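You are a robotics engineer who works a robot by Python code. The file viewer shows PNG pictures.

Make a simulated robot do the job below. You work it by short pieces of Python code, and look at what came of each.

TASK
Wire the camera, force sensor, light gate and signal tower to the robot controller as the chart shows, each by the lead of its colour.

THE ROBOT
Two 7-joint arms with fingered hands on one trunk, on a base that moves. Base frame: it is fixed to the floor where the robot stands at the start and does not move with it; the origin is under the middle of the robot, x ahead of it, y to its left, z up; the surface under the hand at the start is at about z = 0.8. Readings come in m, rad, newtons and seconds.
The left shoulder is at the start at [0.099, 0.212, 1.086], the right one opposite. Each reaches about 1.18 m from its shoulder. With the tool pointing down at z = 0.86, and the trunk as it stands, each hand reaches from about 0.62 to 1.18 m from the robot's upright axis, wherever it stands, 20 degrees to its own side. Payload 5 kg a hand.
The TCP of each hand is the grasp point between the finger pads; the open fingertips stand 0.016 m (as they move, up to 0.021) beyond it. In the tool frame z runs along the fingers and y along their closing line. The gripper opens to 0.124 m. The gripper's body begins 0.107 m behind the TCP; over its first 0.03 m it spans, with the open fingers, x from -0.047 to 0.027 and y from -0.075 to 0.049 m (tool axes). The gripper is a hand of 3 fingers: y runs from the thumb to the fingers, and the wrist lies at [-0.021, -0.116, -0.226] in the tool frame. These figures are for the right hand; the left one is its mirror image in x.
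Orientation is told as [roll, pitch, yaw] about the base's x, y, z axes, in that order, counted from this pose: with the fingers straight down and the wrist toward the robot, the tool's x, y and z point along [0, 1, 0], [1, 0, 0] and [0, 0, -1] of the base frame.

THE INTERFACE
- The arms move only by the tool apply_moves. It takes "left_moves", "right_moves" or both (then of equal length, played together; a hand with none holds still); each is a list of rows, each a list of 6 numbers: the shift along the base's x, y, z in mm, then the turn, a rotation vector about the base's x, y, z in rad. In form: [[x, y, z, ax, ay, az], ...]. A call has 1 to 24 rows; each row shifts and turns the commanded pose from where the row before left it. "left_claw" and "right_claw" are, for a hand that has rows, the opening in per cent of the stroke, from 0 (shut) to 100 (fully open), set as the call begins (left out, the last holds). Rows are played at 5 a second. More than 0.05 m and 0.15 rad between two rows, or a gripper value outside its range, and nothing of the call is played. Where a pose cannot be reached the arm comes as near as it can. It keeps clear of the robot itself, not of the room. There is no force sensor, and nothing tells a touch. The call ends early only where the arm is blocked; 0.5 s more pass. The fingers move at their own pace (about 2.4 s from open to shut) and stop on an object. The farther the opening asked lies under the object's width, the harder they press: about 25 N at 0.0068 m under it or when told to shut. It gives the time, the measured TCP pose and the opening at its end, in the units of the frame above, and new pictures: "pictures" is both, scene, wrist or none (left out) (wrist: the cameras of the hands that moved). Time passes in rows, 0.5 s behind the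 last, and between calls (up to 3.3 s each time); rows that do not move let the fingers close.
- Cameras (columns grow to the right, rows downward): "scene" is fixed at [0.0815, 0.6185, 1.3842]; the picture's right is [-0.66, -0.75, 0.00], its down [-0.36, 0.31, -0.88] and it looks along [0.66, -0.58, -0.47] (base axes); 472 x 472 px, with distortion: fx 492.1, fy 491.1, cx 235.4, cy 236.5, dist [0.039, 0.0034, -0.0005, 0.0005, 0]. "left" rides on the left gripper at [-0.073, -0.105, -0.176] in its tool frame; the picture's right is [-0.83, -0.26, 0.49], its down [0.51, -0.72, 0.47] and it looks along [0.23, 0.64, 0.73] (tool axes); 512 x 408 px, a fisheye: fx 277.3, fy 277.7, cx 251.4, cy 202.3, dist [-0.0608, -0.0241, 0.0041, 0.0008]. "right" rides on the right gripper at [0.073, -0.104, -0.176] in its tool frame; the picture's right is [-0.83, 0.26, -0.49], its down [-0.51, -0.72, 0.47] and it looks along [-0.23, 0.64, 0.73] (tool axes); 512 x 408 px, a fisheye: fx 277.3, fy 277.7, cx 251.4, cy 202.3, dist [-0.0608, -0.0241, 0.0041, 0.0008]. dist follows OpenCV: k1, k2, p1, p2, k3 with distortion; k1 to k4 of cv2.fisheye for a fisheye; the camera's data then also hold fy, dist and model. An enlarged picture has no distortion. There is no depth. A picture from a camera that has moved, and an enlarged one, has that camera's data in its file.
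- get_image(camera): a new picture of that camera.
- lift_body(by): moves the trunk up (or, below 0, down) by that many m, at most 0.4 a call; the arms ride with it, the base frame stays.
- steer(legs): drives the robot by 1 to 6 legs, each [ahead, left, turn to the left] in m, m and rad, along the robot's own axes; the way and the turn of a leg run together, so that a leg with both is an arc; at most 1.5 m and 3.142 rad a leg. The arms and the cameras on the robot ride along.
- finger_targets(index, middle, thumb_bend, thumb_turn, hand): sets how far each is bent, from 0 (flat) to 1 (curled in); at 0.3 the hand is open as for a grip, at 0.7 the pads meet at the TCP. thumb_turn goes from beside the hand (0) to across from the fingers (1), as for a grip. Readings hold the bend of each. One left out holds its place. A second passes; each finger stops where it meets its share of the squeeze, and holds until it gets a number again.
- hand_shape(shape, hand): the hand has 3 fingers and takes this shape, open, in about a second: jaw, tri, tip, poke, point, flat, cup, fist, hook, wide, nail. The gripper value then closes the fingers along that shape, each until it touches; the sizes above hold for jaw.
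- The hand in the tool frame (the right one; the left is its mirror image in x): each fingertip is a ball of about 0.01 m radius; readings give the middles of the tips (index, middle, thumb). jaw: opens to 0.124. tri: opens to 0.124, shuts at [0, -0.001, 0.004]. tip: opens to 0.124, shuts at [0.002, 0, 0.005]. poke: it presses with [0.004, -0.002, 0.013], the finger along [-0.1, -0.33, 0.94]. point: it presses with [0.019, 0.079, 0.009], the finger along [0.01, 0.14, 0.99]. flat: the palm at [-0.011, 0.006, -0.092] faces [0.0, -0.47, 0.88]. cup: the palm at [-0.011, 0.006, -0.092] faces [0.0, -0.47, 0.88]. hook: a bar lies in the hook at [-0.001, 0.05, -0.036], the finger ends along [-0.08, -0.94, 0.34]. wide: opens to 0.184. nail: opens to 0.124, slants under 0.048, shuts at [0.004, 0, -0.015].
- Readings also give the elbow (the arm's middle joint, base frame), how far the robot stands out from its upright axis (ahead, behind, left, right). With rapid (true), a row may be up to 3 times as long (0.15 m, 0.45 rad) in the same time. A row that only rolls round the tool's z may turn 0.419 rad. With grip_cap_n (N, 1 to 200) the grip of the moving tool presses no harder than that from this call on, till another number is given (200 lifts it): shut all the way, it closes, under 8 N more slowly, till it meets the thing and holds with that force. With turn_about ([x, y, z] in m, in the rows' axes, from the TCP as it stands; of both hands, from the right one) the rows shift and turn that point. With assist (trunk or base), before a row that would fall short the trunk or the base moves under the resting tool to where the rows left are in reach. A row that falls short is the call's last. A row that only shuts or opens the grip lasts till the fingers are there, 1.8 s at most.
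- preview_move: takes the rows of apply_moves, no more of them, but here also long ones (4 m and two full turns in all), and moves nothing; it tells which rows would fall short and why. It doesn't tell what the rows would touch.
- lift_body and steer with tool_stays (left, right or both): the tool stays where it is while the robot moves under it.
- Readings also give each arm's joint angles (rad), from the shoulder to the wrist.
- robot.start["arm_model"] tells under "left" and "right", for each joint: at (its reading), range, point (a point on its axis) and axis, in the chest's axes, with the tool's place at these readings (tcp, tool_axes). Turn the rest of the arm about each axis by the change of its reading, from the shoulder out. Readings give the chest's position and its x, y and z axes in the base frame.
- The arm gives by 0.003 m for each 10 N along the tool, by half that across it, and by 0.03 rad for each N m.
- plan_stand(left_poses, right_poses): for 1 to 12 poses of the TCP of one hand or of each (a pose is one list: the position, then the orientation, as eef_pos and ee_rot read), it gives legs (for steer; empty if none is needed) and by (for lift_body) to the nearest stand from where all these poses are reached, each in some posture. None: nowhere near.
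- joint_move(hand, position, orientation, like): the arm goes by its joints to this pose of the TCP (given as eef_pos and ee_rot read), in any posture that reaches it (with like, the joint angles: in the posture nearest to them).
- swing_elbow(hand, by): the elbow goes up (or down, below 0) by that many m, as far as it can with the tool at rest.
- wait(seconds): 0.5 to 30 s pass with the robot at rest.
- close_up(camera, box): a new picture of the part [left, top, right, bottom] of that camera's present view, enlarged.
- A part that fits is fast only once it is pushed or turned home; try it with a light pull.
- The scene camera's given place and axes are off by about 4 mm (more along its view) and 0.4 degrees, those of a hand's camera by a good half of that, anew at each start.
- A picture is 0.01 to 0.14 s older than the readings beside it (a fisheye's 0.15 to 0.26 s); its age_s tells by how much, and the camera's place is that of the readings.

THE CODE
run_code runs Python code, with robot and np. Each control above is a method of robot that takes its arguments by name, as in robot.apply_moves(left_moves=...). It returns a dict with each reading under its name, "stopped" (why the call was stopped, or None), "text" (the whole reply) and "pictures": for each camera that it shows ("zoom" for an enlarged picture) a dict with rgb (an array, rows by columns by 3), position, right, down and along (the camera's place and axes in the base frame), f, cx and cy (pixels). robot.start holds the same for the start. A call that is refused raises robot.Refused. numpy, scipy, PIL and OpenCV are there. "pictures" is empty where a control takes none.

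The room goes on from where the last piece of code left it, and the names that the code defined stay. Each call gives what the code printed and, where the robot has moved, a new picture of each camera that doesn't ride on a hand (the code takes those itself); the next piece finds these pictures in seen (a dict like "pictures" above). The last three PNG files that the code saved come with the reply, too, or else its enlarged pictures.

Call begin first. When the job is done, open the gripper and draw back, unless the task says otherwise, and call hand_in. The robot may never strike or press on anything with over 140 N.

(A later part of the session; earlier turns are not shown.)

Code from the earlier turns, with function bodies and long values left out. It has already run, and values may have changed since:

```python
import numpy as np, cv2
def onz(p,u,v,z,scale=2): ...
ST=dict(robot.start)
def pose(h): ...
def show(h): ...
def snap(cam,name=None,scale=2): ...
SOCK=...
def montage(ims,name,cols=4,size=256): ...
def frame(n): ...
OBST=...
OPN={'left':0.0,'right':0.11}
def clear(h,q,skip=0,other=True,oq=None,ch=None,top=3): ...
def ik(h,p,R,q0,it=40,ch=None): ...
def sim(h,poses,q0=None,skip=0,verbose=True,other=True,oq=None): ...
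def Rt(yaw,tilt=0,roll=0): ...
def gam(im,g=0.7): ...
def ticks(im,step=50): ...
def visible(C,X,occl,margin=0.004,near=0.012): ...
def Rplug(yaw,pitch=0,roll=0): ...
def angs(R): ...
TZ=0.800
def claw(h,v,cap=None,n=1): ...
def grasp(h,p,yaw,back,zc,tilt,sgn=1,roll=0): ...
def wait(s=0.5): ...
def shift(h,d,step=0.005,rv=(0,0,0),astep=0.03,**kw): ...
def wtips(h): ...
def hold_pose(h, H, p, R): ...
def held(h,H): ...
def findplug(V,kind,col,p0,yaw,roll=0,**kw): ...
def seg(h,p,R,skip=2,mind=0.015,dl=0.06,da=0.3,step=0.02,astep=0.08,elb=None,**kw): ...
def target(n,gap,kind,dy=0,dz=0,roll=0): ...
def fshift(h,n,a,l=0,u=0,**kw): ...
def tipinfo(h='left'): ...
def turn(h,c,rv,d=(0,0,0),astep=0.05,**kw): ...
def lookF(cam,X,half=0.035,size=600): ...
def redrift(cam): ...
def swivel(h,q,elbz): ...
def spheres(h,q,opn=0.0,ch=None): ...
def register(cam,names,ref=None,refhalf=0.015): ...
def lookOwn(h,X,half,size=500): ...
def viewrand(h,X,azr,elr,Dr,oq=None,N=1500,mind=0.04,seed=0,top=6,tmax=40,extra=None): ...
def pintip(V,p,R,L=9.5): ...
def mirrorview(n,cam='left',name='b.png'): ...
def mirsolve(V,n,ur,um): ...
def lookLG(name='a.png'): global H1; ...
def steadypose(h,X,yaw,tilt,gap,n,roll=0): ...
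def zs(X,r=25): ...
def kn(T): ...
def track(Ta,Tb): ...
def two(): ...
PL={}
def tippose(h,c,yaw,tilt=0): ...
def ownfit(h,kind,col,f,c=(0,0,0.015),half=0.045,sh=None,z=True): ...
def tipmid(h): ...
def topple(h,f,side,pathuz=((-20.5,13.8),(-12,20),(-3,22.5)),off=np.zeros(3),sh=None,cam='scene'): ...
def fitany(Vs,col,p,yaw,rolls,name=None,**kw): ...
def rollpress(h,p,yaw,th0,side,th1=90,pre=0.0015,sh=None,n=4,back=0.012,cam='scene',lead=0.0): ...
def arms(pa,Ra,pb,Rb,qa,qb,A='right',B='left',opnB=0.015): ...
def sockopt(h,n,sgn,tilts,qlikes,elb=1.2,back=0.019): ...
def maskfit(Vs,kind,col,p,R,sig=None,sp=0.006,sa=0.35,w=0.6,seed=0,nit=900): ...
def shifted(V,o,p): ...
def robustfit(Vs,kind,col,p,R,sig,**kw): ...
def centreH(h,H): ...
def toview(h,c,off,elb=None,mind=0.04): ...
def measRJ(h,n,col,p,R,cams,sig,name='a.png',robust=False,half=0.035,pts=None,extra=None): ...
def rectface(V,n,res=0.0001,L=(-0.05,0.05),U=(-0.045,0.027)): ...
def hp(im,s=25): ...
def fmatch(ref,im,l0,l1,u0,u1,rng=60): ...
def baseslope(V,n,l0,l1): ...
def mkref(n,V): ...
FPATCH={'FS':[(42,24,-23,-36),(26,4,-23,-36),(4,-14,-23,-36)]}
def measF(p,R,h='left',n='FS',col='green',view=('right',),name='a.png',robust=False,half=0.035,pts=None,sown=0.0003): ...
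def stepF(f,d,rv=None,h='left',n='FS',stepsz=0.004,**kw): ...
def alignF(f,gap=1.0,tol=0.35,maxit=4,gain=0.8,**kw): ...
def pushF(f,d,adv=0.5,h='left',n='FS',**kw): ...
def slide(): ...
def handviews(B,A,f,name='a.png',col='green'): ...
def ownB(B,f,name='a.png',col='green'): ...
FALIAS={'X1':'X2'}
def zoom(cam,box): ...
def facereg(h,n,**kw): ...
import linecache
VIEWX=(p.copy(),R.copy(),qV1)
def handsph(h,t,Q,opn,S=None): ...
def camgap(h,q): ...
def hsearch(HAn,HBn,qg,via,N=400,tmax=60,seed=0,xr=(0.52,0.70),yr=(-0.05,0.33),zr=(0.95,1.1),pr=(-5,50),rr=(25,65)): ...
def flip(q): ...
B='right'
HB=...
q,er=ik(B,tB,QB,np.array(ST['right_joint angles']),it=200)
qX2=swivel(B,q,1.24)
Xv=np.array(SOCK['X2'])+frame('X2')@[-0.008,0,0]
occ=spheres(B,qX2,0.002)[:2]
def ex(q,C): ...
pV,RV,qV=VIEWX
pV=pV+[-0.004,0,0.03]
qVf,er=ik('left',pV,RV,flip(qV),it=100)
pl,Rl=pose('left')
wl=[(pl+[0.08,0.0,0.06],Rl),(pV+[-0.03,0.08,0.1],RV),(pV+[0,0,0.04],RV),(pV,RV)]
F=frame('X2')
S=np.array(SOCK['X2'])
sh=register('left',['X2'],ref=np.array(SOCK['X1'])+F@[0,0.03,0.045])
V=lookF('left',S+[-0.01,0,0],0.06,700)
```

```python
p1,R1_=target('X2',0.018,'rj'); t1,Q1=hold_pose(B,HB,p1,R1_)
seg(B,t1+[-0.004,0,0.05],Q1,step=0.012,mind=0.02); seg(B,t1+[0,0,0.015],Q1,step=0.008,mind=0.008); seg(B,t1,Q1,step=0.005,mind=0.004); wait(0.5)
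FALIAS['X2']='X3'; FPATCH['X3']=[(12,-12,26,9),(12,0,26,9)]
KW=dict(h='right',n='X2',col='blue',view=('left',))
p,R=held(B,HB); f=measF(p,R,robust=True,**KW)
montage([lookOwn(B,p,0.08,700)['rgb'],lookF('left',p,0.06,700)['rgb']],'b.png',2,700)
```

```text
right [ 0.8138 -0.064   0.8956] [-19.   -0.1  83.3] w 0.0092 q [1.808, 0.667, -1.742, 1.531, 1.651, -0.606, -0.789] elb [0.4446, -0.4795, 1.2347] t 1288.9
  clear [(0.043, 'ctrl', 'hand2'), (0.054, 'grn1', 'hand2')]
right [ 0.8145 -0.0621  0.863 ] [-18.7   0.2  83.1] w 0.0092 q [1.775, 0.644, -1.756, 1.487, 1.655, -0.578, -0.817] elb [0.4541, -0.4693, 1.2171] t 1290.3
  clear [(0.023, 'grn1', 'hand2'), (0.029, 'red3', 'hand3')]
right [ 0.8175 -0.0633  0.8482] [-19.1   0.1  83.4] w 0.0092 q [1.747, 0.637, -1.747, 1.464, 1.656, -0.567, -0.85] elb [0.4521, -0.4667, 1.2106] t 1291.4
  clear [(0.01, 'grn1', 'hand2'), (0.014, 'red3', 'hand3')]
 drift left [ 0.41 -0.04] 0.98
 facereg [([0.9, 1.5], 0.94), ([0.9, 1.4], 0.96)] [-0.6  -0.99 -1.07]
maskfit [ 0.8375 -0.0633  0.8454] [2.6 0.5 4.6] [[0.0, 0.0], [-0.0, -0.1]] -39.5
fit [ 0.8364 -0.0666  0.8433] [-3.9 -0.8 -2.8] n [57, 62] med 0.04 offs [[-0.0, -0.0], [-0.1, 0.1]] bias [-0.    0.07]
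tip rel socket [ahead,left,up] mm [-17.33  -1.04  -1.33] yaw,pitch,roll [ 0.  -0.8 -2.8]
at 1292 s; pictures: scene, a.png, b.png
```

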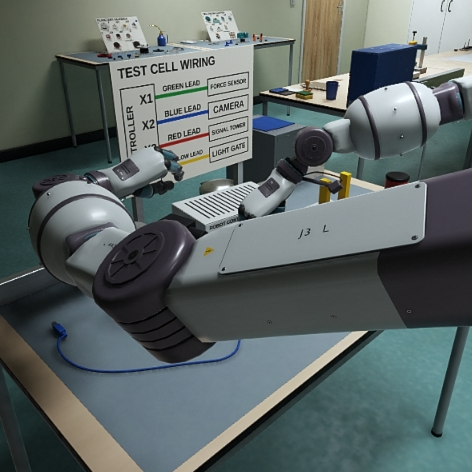

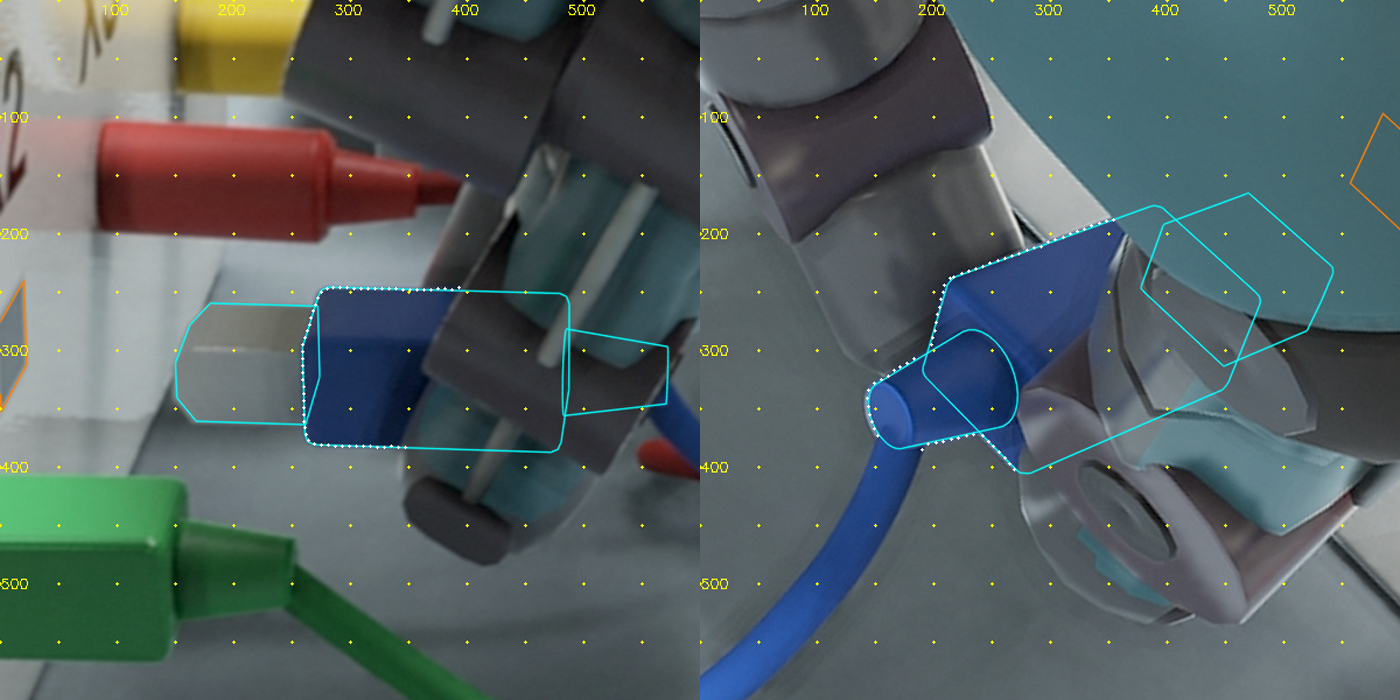

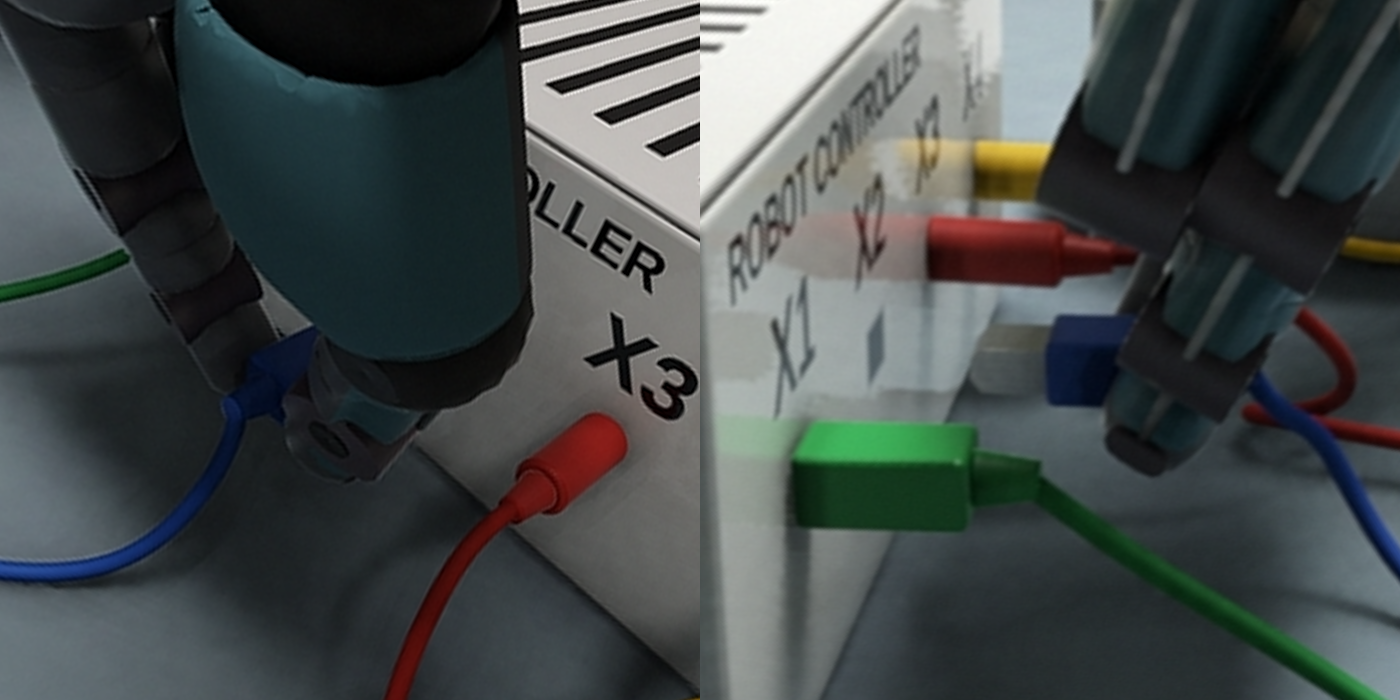

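```python
e,a=f['e'],f['a']
f=stepF(f,[-e[0]-7,-e[1],-e[2]],rv=-np.array(a)[::-1],**KW)
f=alignF(f,gap=1.2,**KW)
montage([lookF('left',np.array(SOCK['X2'])+[-0.015,0.01,0.018],0.04,800)['rgb']],'b.png',1,800)
```

```text
drift left [-0.03 -0.  ] 0.96
 facereg [([1.0, 0.8], 0.96), ([0.9, 0.7], 0.98)] [-0.25 -0.99 -0.62]
fit [ 0.8469 -0.066   0.8451] [-4.2 -1.   0.1] n [58, 62] med 0.05 offs [[-0.0, -0.0], [-0.0, 0.1]] bias [0.05 0.08]
tip rel socket [ahead,left,up] mm [-6.9   0.24  0.42] yaw,pitch,roll [-0.2 -1.   0.1]
   clear [(0.011, 'grn1', 'hand2'), (0.012, 'red3', 'hand3')]
shift [ 5.7 -0.6 -0.3] got [ 6.5 -0.7  0.6] at [ 0.8339 -0.0637  0.8506] w 0.0092
 drift left [ 0.01 -0.01] 0.95
 facereg [([0.6, 2.3], 0.88), ([0.5, 2.2], 0.92)] [-0.99 -0.77 -1.51]
fit [ 0.8526 -0.0664  0.8448] [-4.  -1.4  0.4] n [60, 63] med 0.07 offs [[-0.0, -0.0], [-0.1, 0.2]] bias [0.07 0.08]
tip rel socket [ahead,left,up] mm [-1.13  0.22  0.01] yaw,pitch,roll [-0.1 -1.4  0.4]
   clear [(0.011, 'grn1', 'hand2'), (0.013, 'red3', 'hand3')]
at 1295 s; pictures: scene, a.png, b.png
```

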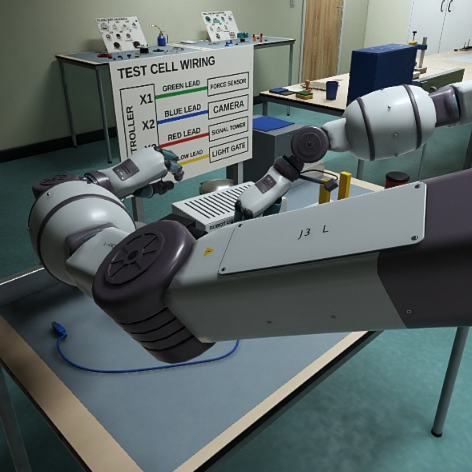

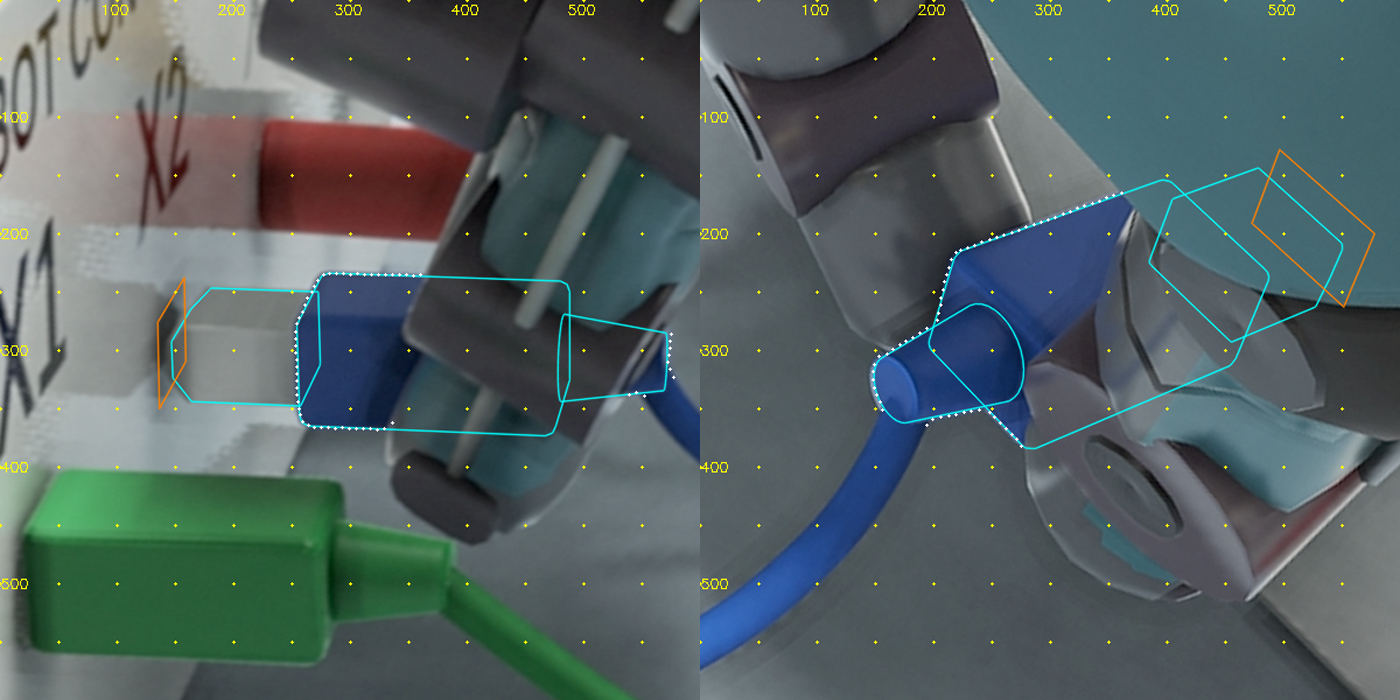

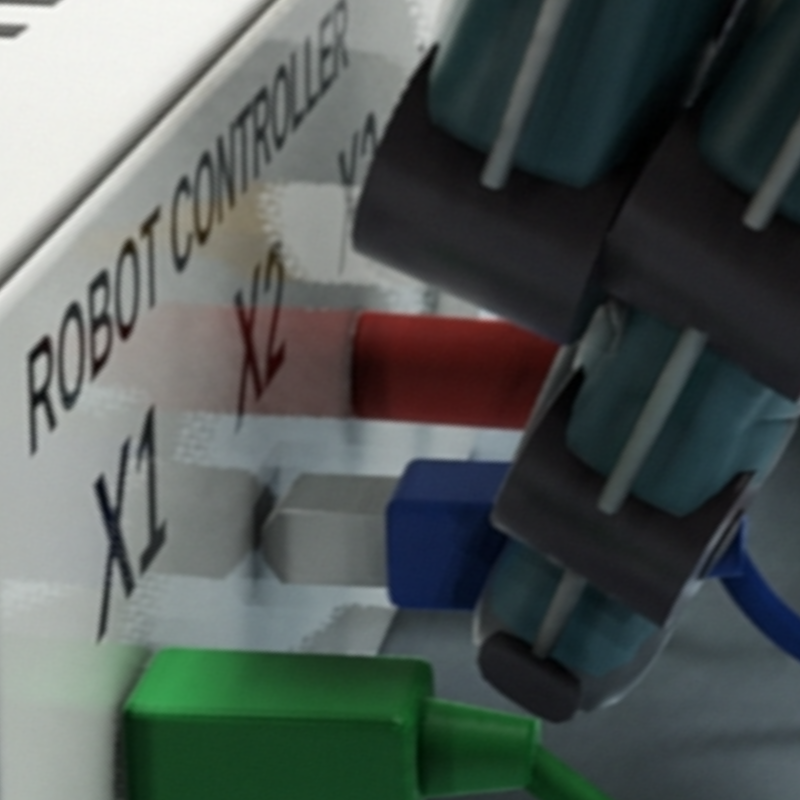

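```python
f=pushF(f,[3,-0.1,0],adv=0.9,**KW)
if f['e'][0]>0.8:
    f=pushF(f,[3,0,0.1],adv=0.8,**KW)
    f=pushF(f,[2,0,0.1],adv=0.8,**KW)
```

```text
shift [ 3.  -0.3  0. ] got [ 2.7 -0.5 -1.2] at [ 0.8366 -0.0642  0.8494] w 0.0085
 drift left [-0.02 -0.  ] 0.93
 facereg [([0.4, 1.1], 0.93), ([0.3, 1.1], 0.96)] [-0.48 -0.46 -0.75]
fit [ 0.8551 -0.0672  0.8447] [-4.3 -0.8  1. ] n [60, 60] med 0.06 offs [[-0.0, 0.0], [0.0, 0.0]] bias [0.05 0.07]
tip rel socket [ahead,left,up] mm [ 1.42 -0.44  0.07] yaw,pitch,roll [-0.4 -0.8  1. ]
   pinch in plug [-19.8  -0.7   0.1] w 0.0085
shift [ 3.  -0.2  0.1] got [ 2.5  0.1 -0.4] at [ 0.8391 -0.0641  0.849 ] w 0.0085
 drift left [-0.17  0.25] 0.92
 facereg [([0.3, 0.7], 0.93), ([0.2, 0.6], 0.97)] [-0.28 -0.31 -0.44]
fit [ 0.857  -0.0673  0.8449] [-4.3 -1.2  1.4] n [60, 63] med 0.07 offs [[-0.0, 0.0], [0.0, 0.0]] bias [0.03 0.07]
tip rel socket [ahead,left,up] mm [ 3.32 -0.39  0.16] yaw,pitch,roll [-0.4 -1.2  1.4]
   pinch in plug [-19.2  -0.5  -0.6] w 0.0085
shift [ 2.  -0.1  0.1] got [1.2 1.  1. ] at [ 0.8403 -0.0631  0.85  ] w 0.0086
 drift left [-0.13  0.07] 0.93
 facereg [([0.9, 1.4], 0.9), ([0.8, 1.3], 0.94)] [-0.54 -0.96 -0.96]
fit [ 0.8577 -0.067   0.8451] [-4.8 -1.8  1.7] n [60, 63] med 0.07 offs [[-0.0, -0.0], [-0.0, 0.1]] bias [0.04 0.05]
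tip rel socket [ahead,left,up] mm [ 3.98 -0.2   0.2 ] yaw,pitch,roll [-0.8 -1.8  1.7]
   pinch in plug [-18.8   0.2   0.1] w 0.0086
at 1298 s; pictures: scene, a.png
```

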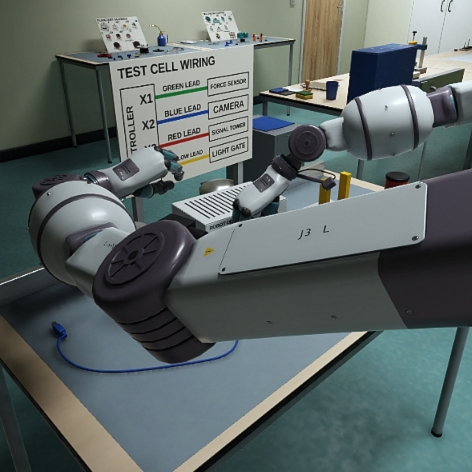

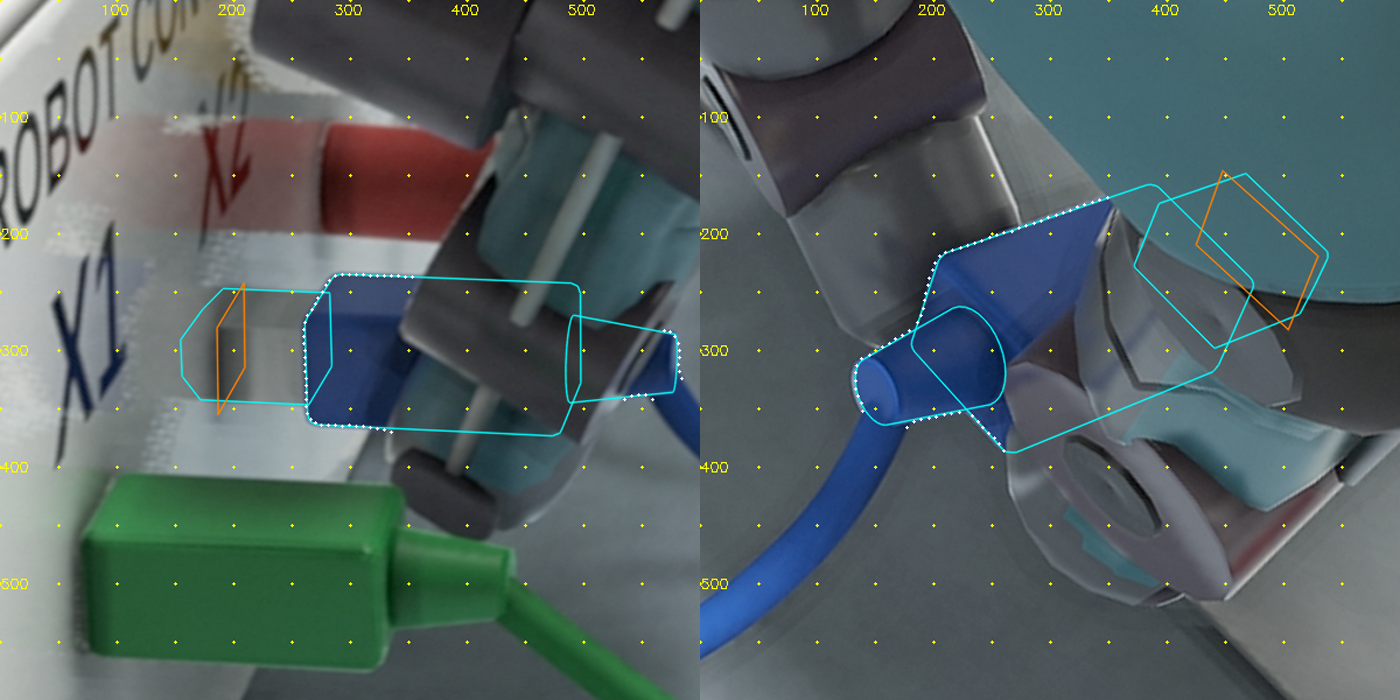

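```python
F=frame('X2'); fshift(B,'X2',-1.5,0,0); claw(B,0,cap=5); wait(0.5)
turn(B,tipmid(B),F@np.radians([0,-6,0]),np.zeros(3)); wait(0.5)
claw(B,0,cap=12); wait(0.5); claw(B,0,cap=25); tipinfo(B)
f=measF(f['p'],f['R'],**KW); w=wtips(B); print('pinch in plug',(f['R'].T@((w[0]+w[2])/2-f['p'])*1000).round(1)); show(B); print(clear(B,ST[B+'_joint angles'],2,top=4))
```

```text
shift [-1.5  0.1  0. ] got [-1.1 -1.3  0.4] at [ 0.8392 -0.0644  0.8504] w 0.0085
t 1304.3 w 0.008 [0.0047 0.0108 0.0049] [ 0.0005 -0.0169  0.0045] d 28.0
 drift left [ 0.19 -0.25] 0.94
 facereg [([1.4, -0.1], 0.97), ([1.4, -0.2], 0.98)] [ 0.24 -1.32 -0.07]
fit [ 0.858  -0.0673  0.8448] [-2.3 -0.4 -0.8] n [56, 62] med 0.05 offs [[-0.0, -0.0], [-0.1, 0.1]] bias [-0.    0.06]
tip rel socket [ahead,left,up] mm [4.31 0.15 0.18] yaw,pitch,roll [ 1.7 -0.4 -0.8]
pinch in plug [-20.1  -0.2  -1.1]
right [ 0.8387 -0.064   0.8493] [-24.2  -3.2  83.7] w 0.008 q [1.719, 0.644, -1.73, 1.447, 1.653, -0.471, -0.918] elb [0.4482, -0.4709, 1.1972] t 1304.3
[(0.008, 'grn1', 'hand2'), (0.012, 'red3', 'hand3'), (0.015, 'ctrl', 'hand5'), (0.016, 'tower', 'fore5')]
at 1304 s; pictures: scene, a.png
```

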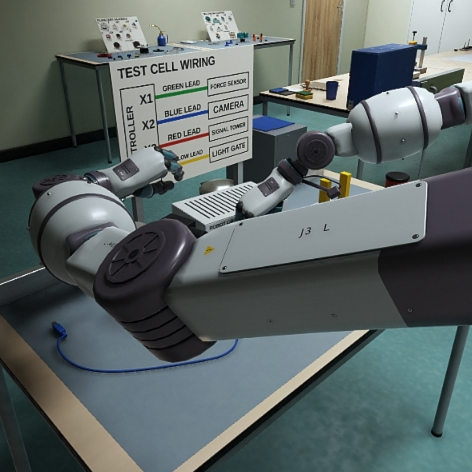

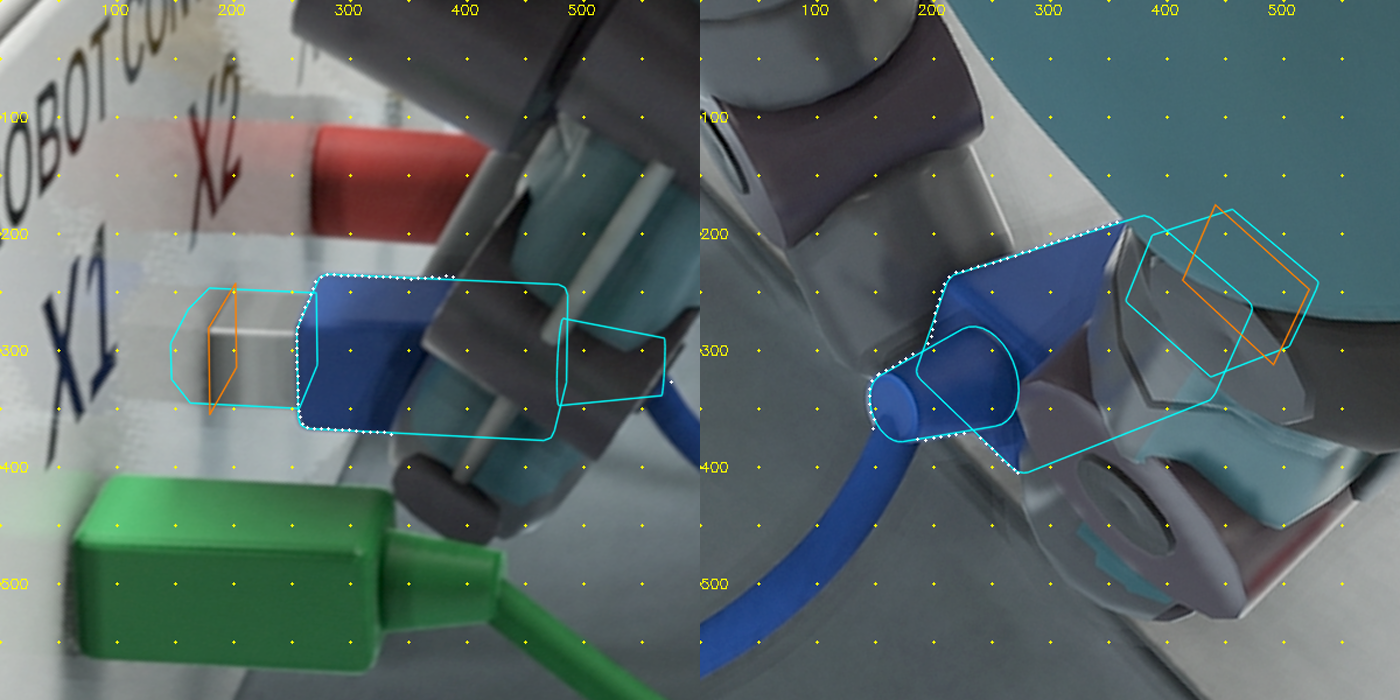

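```python
def corr(f):
    a=f['a']; return [float(np.clip(0.25*a[0],-0.6,0.6)),float(np.clip(-0.2*(a[1]+0.5),-0.6,0.6))]
tot=0
for i in range(3):
    f=pushF(f,[3]+corr(f),adv=0.5,**KW); tot+=3
    if f['e'][0]>12.2: break
```

```text
shift [ 3.   0.2 -0. ] got [2.9 0.8 0.2] at [ 0.8416 -0.0632  0.8495] w 0.0079
 drift left [-0.09  0.18] 0.93
Traceback (most recent call last):
  File "code245", line 9, in facereg
    kw.setdefault('half',0.03); return _facereg0(h,FALIAS.get(n,n),**kw)
                                       ~~~~~~~~~^^^^^^^^^^^^^^^^^^^^^^^^
  File "code214", line 8, in facereg
    V=V or lookOwn(h,S+F@[0,cc[0]/1000,cc[1]/1000],half,700); im=hp(rectface(V,n)); ds=[]; log=[]
           ~~~~~~~^^^^^^^^^^^^^^^^^^^^^^^^^^^^^^^^^^^^^^^^^^
  File "code112", line 4, in lookOwn
    t,Q=pose(h); c=Q.T@(np.array(X)-t)*([1,1,1] if h=='left' else [-1,1,1]); V=ownT(h,c=tuple(c),half=half,size=size)
                                                                               ~~~~^^^^^^^^^^^^^^^^^^^^^^^^^^^^^^^^^^
  File "code60", line 8, in ownT
    u,v=proj(corr(b,CAL),c); hp=int(1.35*half/np.linalg.norm(c-pos)*277+3)
             ~~~~^^^^^^^
TypeError: corr() takes 1 positional argument but 2 were given
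at 1306 s; pictures: scene, 2453_zoom.png, 2454_zoom.png
```

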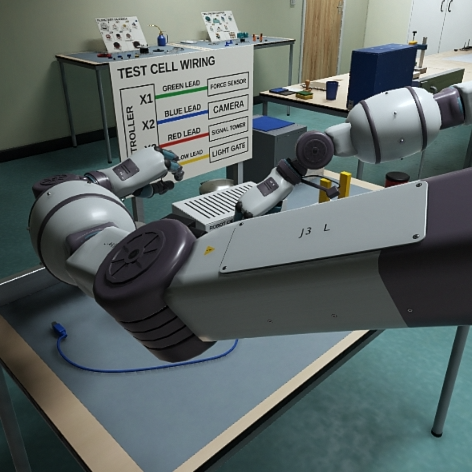

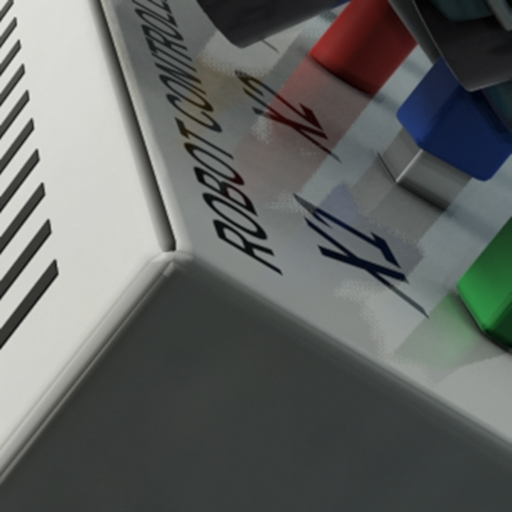

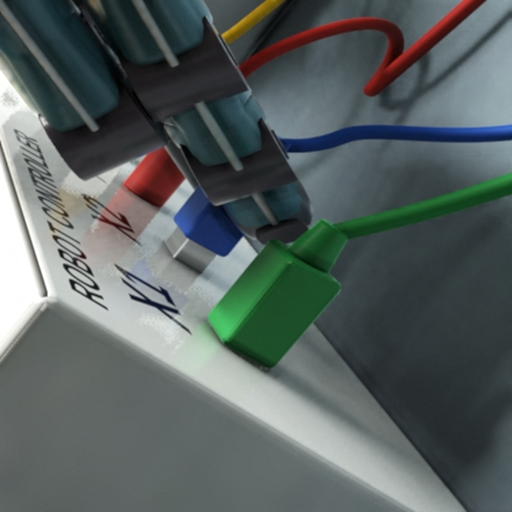

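```python
import ast
lat=corr
def restore(name,before):
    for n in range(before-1,-1,-1):
        src=''.join(linecache.getlines('code%d'%n))
        if 'def %s('%name in src:
            for node in ast.parse(src).body:
                if isinstance(node,ast.FunctionDef) and node.name==name:
                    code=ast.get_source_segment(src,node); print(n,code); exec(code,globals()); return
restore('corr',254)
f=measF(f['p']+F[:,0]*0.002,f['R'],**KW)
```

```text
11 def corr(p,cal):
    """corrected copy of picture's camera"""
    q=dict(p); x=cal[p['cam']]; Rc=camR(p)
    if p['cam']=='scene': pos=np.array(p['position'])+x[:3]
    else: pos=np.array(p['position'])+p['tcp'][1]@x[:3]
    Rn=Rc@Rot.from_rotvec(x[3:6]).as_matrix()
    q['position']=pos; q['right'],q['down'],q['along']=Rn[:,0],Rn[:,1],Rn[:,2]
    return q
 drift left [-0.01  0.  ] 0.94
 facereg [([1.1, 1.0], 0.96), ([1.1, 1.0], 0.99)] [-0.31 -1.15 -0.85]
fit [ 0.8597 -0.0672  0.8448] [-3.6 -0.3  0.1] n [56, 61] med 0.06 offs [[0.0, 0.0], [0.0, 0.0]] bias [0.03 0.04]
tip rel socket [ahead,left,up] mm [5.95 0.08 0.26] yaw,pitch,roll [ 0.4 -0.3  0.1]
at 1306 s; pictures: a.png
```

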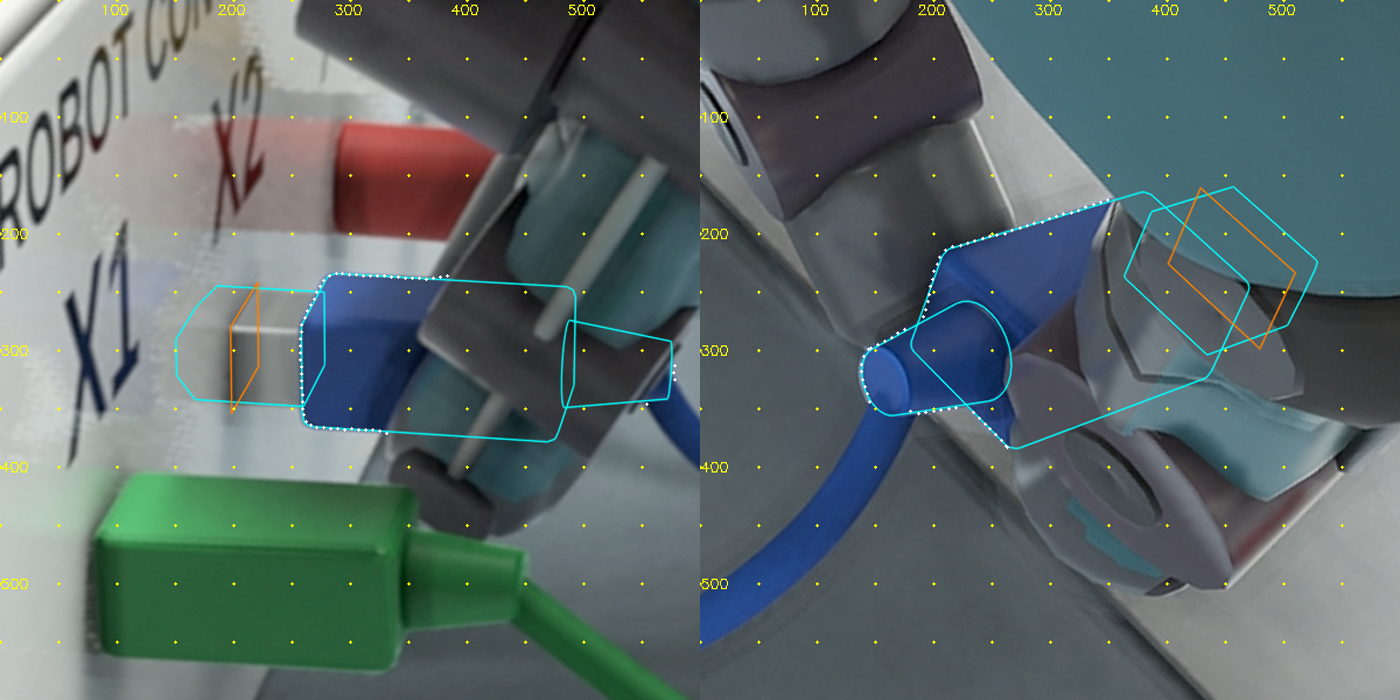

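```python
for i in range(3):
    f=pushF(f,[3]+lat(f),adv=0.5,**KW)
    if f['e'][0]>12.2: break
```

```text
shift [ 3.  -0.1 -0. ] got [ 0.7 -0.4  0. ] at [ 0.8423 -0.0636  0.8495] w 0.0079
 drift left [-0.25  0.16] 0.92
 facereg [([0.6, 1.0], 0.96), ([0.6, 1.0], 0.98)] [-0.37 -0.67 -0.78]
fit [ 0.8606 -0.0669  0.8447] [-4.   0.5  0.5] n [57, 61] med 0.07 offs [[-0.0, -0.0], [-0.1, 0.1]] bias [0.03 0.05]
tip rel socket [ahead,left,up] mm [6.86 0.32 0.3 ] yaw,pitch,roll [-0.1  0.5  0.5]
   pinch in plug [-19.   -0.8  -0.5] w 0.0079
shift [ 3.  -0.2 -0.2] got [ 1.9  1.1 -1.5] at [ 0.8442 -0.0625  0.848 ] w 0.0076
 drift left [-0.26  0.32] 0.93
 facereg [([1.8, -0.6], 0.96), ([1.8, -0.7], 0.98)] [ 0.51 -1.66  0.22]
fit [ 0.8621 -0.0673  0.8447] [-4.4  0.5  1.1] n [58, 61] med 0.05 offs [[-0.0, -0.0], [-0.1, 0.1]] bias [0.03 0.04]
tip rel socket [ahead,left,up] mm [ 8.35 -0.07  0.38] yaw,pitch,roll [-0.4  0.5  1.1]
   pinch in plug [-19.3   0.7  -2.1] w 0.0076
shift [ 3.  -0.3 -0.2] got [ 5.2 -0.9  1. ] at [ 0.8494 -0.0634  0.849 ] w 0.0076
 drift left [ 0.08 -0.2 ] 0.95
 facereg [([0.9, 1.2], 0.93), ([0.8, 1.1], 0.98)] [-0.41 -0.93 -0.9 ]
fit [ 0.866  -0.0677  0.8446] [-4.7  0.5  0.9] n [60, 61] med 0.07 offs [[-0.0, 0.0], [0.1, 0.0]] bias [0.04 0.03]
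tip rel socket [ahead,left,up] mm [12.36 -0.24  0.27] yaw,pitch,roll [-0.7  0.5  0.9]
   pinch in plug [-18.    0.2  -1. ] w 0.0076
at 1310 s; pictures: scene, a.png
```

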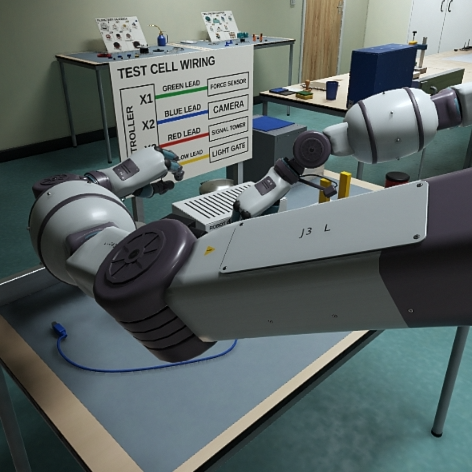

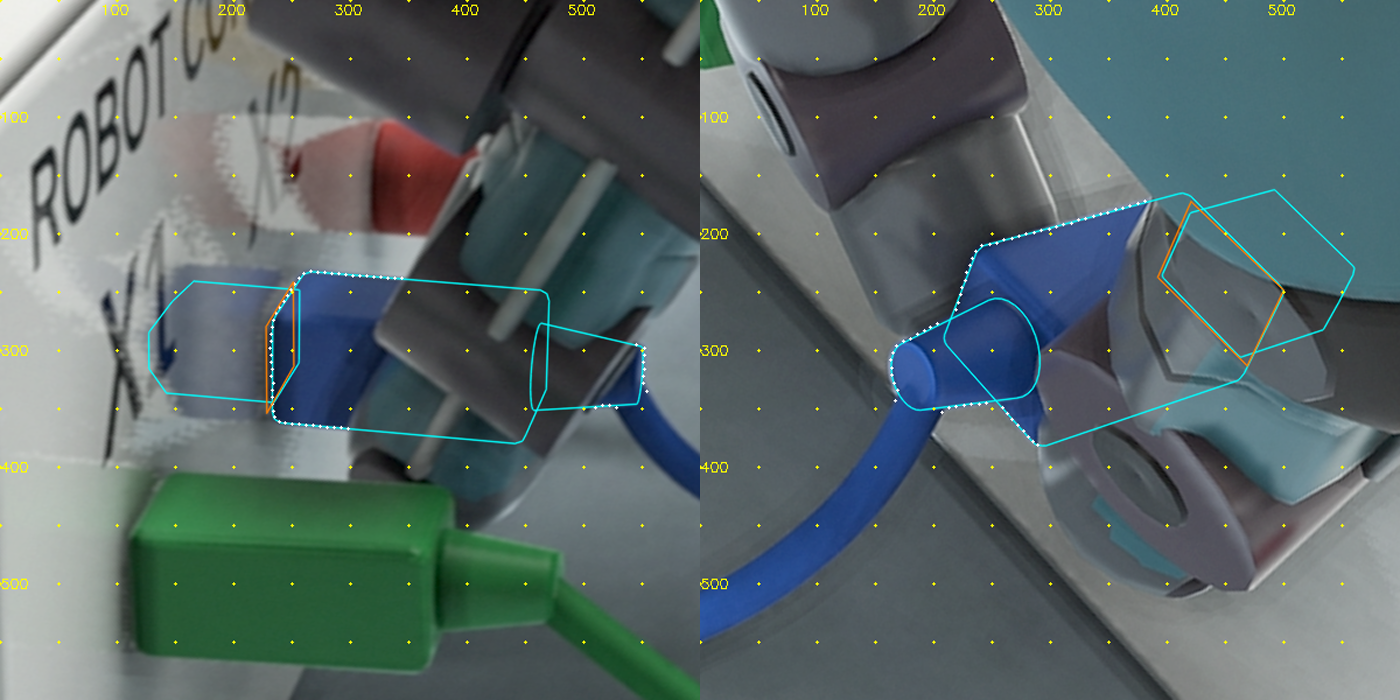

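```python
f=pushF(f,[1.5,-0.2,0.3],adv=0.3,**KW)
f=pushF(f,[-6,0.3,0],adv=0,**KW)
claw(B,0,cap=4); wait(0.5)
f=pushF(f,[-4,0,0],adv=0,**KW)
```

```text
shift [ 1.5 -0.3  0.3] got [ 0.4 -0.8  0.9] at [ 0.8498 -0.0642  0.8499] w 0.0076
 drift left [-0.08  0.11] 0.94
 facereg [([0.3, 1.9], 0.89), ([0.2, 1.7], 0.94)] [-0.78 -0.43 -1.26]
fit [ 0.8665 -0.0676  0.8447] [-4.3  0.1  0.7] n [59, 61] med 0.05 offs [[-0.0, -0.0], [-0.1, 0.2]] bias [0.03 0.04]
tip rel socket [ahead,left,up] mm [12.82 -0.05  0.26] yaw,pitch,roll [-0.3  0.1  0.7]
   pinch in plug [-18.   -0.6  -0.3] w 0.0076
shift [-6.   0.7  0. ] got [-2.6  1.2 -0.8] at [ 0.8472 -0.063   0.8491] w 0.0075
 drift left [ 0.81 -0.95] 0.95
 facereg [([2.1, 0.5], 0.95), ([2.1, 0.5], 0.98)] [ 0.04 -2.05 -0.62]
fit [ 0.8667 -0.0675  0.8445] [-3.9  0.5  0.4] n [56, 61] med 0.05 offs [[-0.0, 0.0], [0.0, 0.0]] bias [0.03 0.06]
tip rel socket [ahead,left,up] mm [12.98  0.15  0.16] yaw,pitch,roll [0.1 0.5 0.4]
   pinch in plug [-20.6   0.6  -0.5] w 0.0075
shift [-4.   0.3  0. ] got [-2.9 -1.7 -0.7] at [ 0.8453 -0.0652  0.8479] w 0.0081
 drift left [ 0.22 -0.11] 0.93
 facereg [([-0.2, 0.0], 0.96), ([-0.2, 0.0], 0.99)] [-0.03  0.19  0.03]
fit [ 0.8667 -0.0677  0.8444] [-3.8 -0.  -0.1] n [56, 57] med 0.05 offs [[-0.0, -0.0], [-0.0, 0.0]] bias [-0.02  0.04]
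tip rel socket [ahead,left,up] mm [13.06 -0.03 -0.13] yaw,pitch,roll [ 0.2 -0.  -0.1]
   pinch in plug [-21.   -1.1  -1.1] w 0.0081
at 1315 s; pictures: scene, a.png
```

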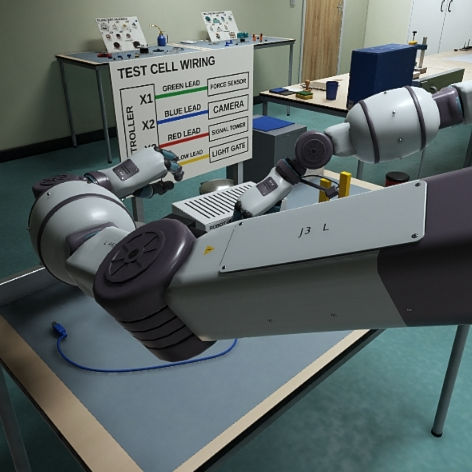

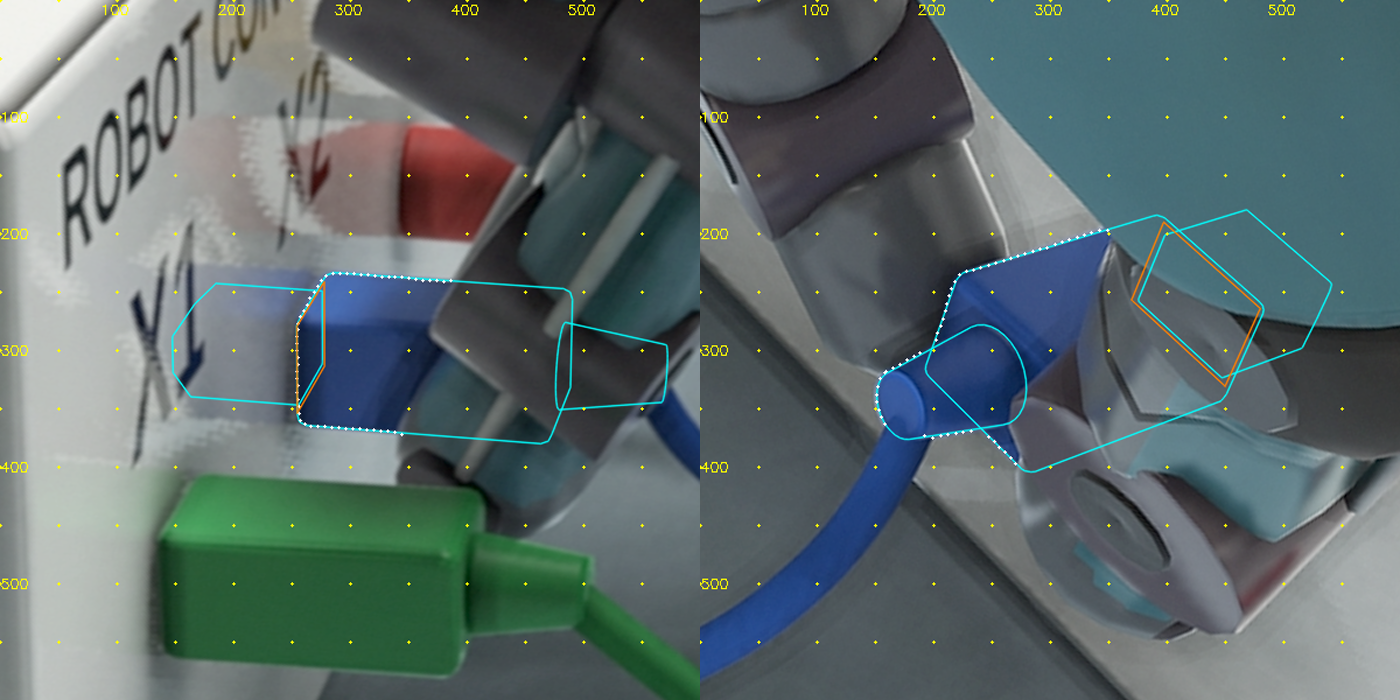

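```python
fshift(B,'X2',1,-1,0); claw(B,15,cap=200); OPN[B]=0.007; wait(0.5); tipinfo(B)
shift(B,[-0.008,0,0.03],step=0.006); p,R=pose(B); seg(B,p+[-0.02,0,0.04],R,step=0.012)
F=frame('X2'); OBST['blu2']=('box',np.array(SOCK['X2'])+F@[-0.022,0,0],F,np.array([0.022,0.0075,0.006]))
redrift('left'); Va=lookF('left',np.array(SOCK['X2'])+[-0.02,0,0],0.06,700); Vb=lookOwn(B,np.array(SOCK['X2'])+[-0.02,-0.02,0],0.1,700)
montage([Va['rgb'],Vb['rgb']],'a.png',2,700)
```

```text
shift [ 0.9 -1.1  0. ] got [ 0.2 -0.4 -0.1] at [ 0.8455 -0.0656  0.8478] w 0.0081
t 1318.1 w 0.0165 [0.0025 0.0184 0.005 ] [ 0.0001 -0.0213  0.0039] d 39.8
shift [-8.  0. 30.] got [-7.5  0.1 29.2] at [ 0.8375 -0.0641  0.8788] w 0.0165
right [ 0.8177 -0.0647  0.9202] [-24.2  -3.   83.7] w 0.0165 q [1.824, 0.709, -1.749, 1.592, 1.592, -0.517, -0.773] elb [0.4372, -0.4951, 1.2415] t 1321.4
  clear [(0.054, 'ctrl', 'hand2'), (0.058, 'tower', 'hand13')]
 drift left [-0.4   0.57] 0.96
at 1321 s; pictures: scene, a.png
```

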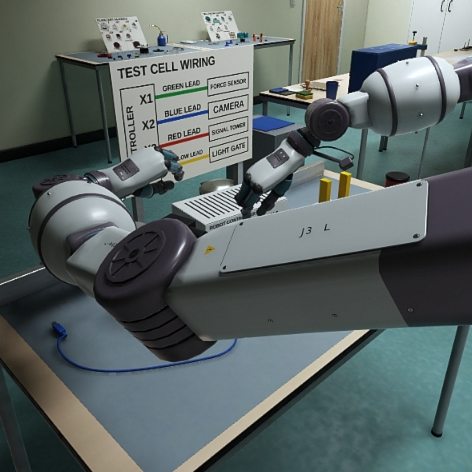

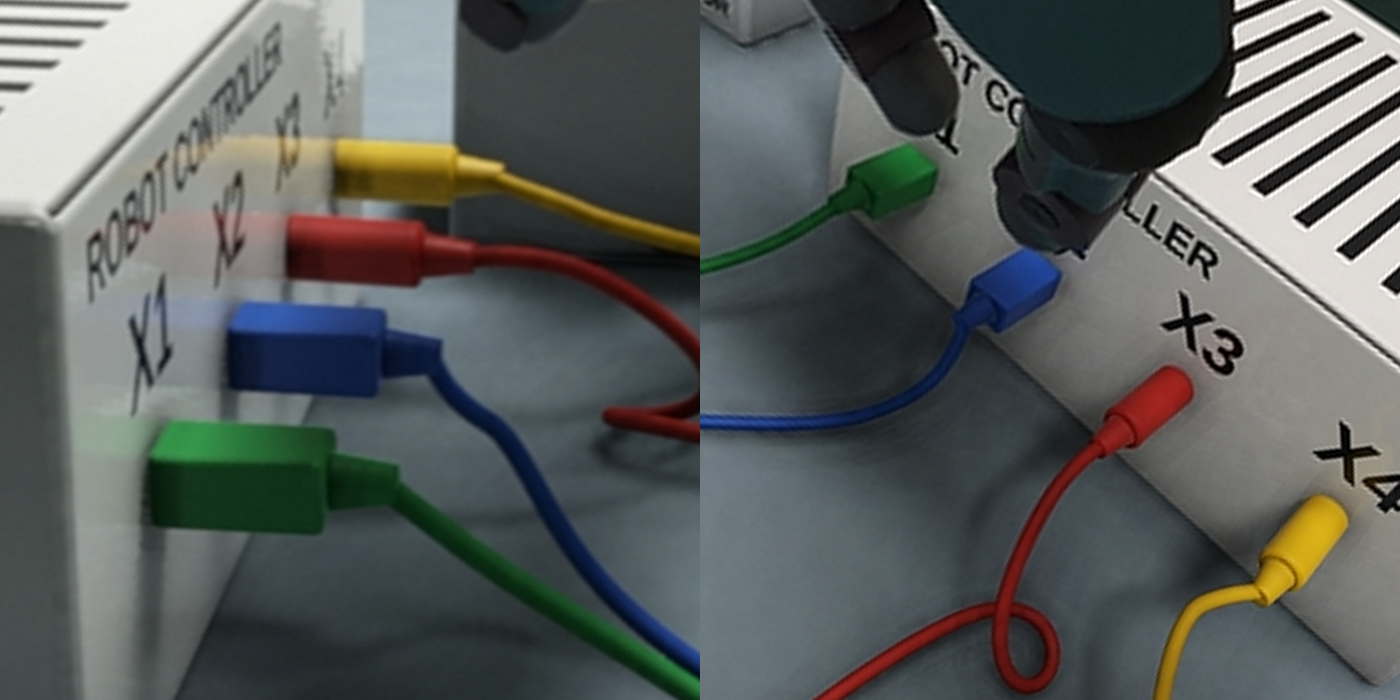

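```python
p,R=pose(B); seg(B,[0.70,-0.06,1.05],R,skip=0,mind=0.035,elb=1.24)
V=lookF('scene',PL['B1']['p']-[0.012,0,0],0.04,700)
montage([ticks(gam(V['rgb']))],'a.png',1,700)
```

```text
right [ 0.7004 -0.0607  1.0481] [-24.3  -3.1  83.7] w 0.0165 q [1.869, 0.887, -1.553, 2.004, 1.368, -0.756, -0.419] elb [0.3861, -0.5612, 1.265] t 1325.9
  clear [(0.15, 'tower', 'hand6'), (0.158, 'camhead', 'hand2')]
at 1326 s; pictures: scene, a.png
```

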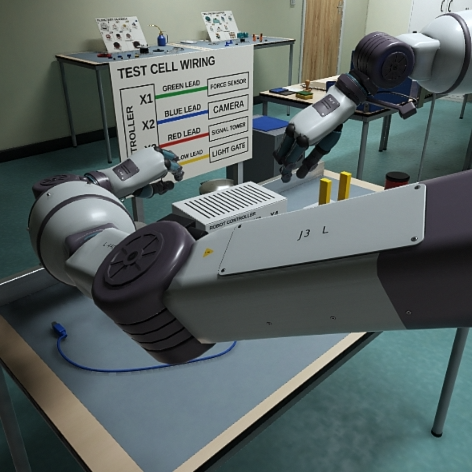

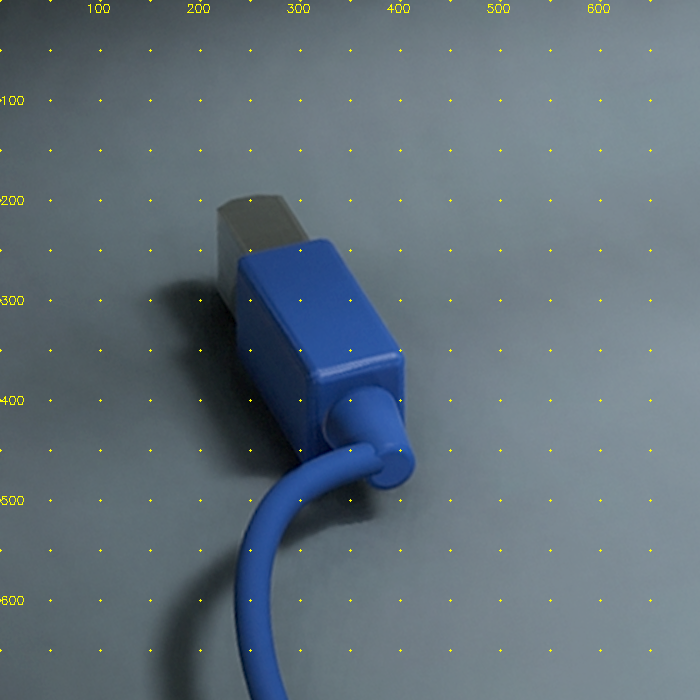

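```python
a=onz(V,283,248,TZ+0.0146,1); print(a)
g=findplug([V],'rj','blue',a[:2],2,roll=90,shift=0.00005); PL['B1']=g; f1=g; yaw=angs(g['R'])[0]; montage(g['ims'],'a.png',1,500)
h='left'; OPN[h]=0.008
pg,Rg=grasp(h,f1['p'],yaw,0.013,0.814,12,1); Hn=(Rg.T@(f1['p']-pg),Rg.T@Rplug(yaw,0,90))
pl,Rl=pose(h)
wl=[(pl+[-0.02,0.05,0.1],Rl),([0.83,0.30,1.10],Rt(-98,20,15)),([0.81,0.38,0.97],Rg),(pg+[-0.006,0,0.03],Rg)]
q_,res=sim(h,wl+[(pg,Rg)]+[hold_pose(h,Hn,p,Rplug(y,0,90)) for p,y in (((0.79,0.36,0.86),8),((0.70,0.31,0.83),22))],skip=2)
```

```text
[0.8607 0.3929 0.8146]
fit [0.8617 0.3929 0.8073] [ 3.6 -0.  90.5] n [102] med 0.05 offs [[0.0, -0.0]] bias [0.04]
[0.8946 0.131  1.108 ] err 0.000 path (0.061, 'camhead', 'hand13') end [(0.11, 'camhead', 'hand3'), (0.126, 'chart', 'hand3'), (0.163, 'campost', 'hand13')] q [ 1.5   0.62 -0.98  0.99 -0.42  1.21  1.08] elb [0.43 0.46 1.13]
[0.83 0.3  1.1 ] err 0.000 path (0.109, 'camhead', 'hand3') end [(0.128, 'camhead', 'hand2'), (0.175, 'scenecam', 'upper4'), (0.181, 'campost', 'hand2')] q [ 1.77  0.9  -1.28  1.2  -0.84  1.3   1.46] elb [0.38 0.56 1.25]
[0.81 0.38 0.97] err 0.000 path (0.104, 'camhead', 'hand2') end [(0.117, 'camhead', 'hand4'), (0.151, 'cambox', 'hand2'), (0.151, 'scenecam', 'upper4')] q [ 1.71  1.   -1.42  1.28 -1.03  1.09  1.71] elb [0.34 0.59 1.23]
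[0.8431 0.3916 0.8487] err 0.000 path (0.055, 'table', 'hand3') end [(0.055, 'table', 'hand3'), (0.106, 'cambox', 'hand4'), (0.135, 'camhead', 'hand8')] q [ 1.58  0.85 -1.41  1.01 -0.98  1.05  1.49] elb [0.37 0.55 1.17]
[0.8491 0.3916 0.8187] err 0.000 path (0.025, 'table', 'hand3') end [(0.025, 'table', 'hand3'), (0.103, 'cambox', 'hand4'), (0.137, 'fs', 'hand4')] q [ 1.55  0.81 -1.41  0.94 -0.96  1.05  1.44] elb [0.38 0.53 1.16]
[0.7775 0.3577 0.8714] err 0.000 path (0.038, 'table', 'hand3') end [(0.078, 'table', 'hand3'), (0.082, 'cambox', 'hand2'), (0.1, 'camhead', 'hand4')] q [ 1.59  1.03 -1.47  1.39 -1.07  0.87  1.75] elb [0.32 0.6  1.2 ]
[0.6884 0.3047 0.8414] err 0.000 path (0.045, 'cambox', 'hand4') end [(0.045, 'cambox', 'hand4'), (0.048, 'table', 'hand3'), (0.071, 'camhead', 'hand8')] q [ 1.61  1.16 -1.64  1.78 -1.48  0.52  2.38] elb [0.26 0.64 1.22]
at 1326 s; pictures: a.png
```

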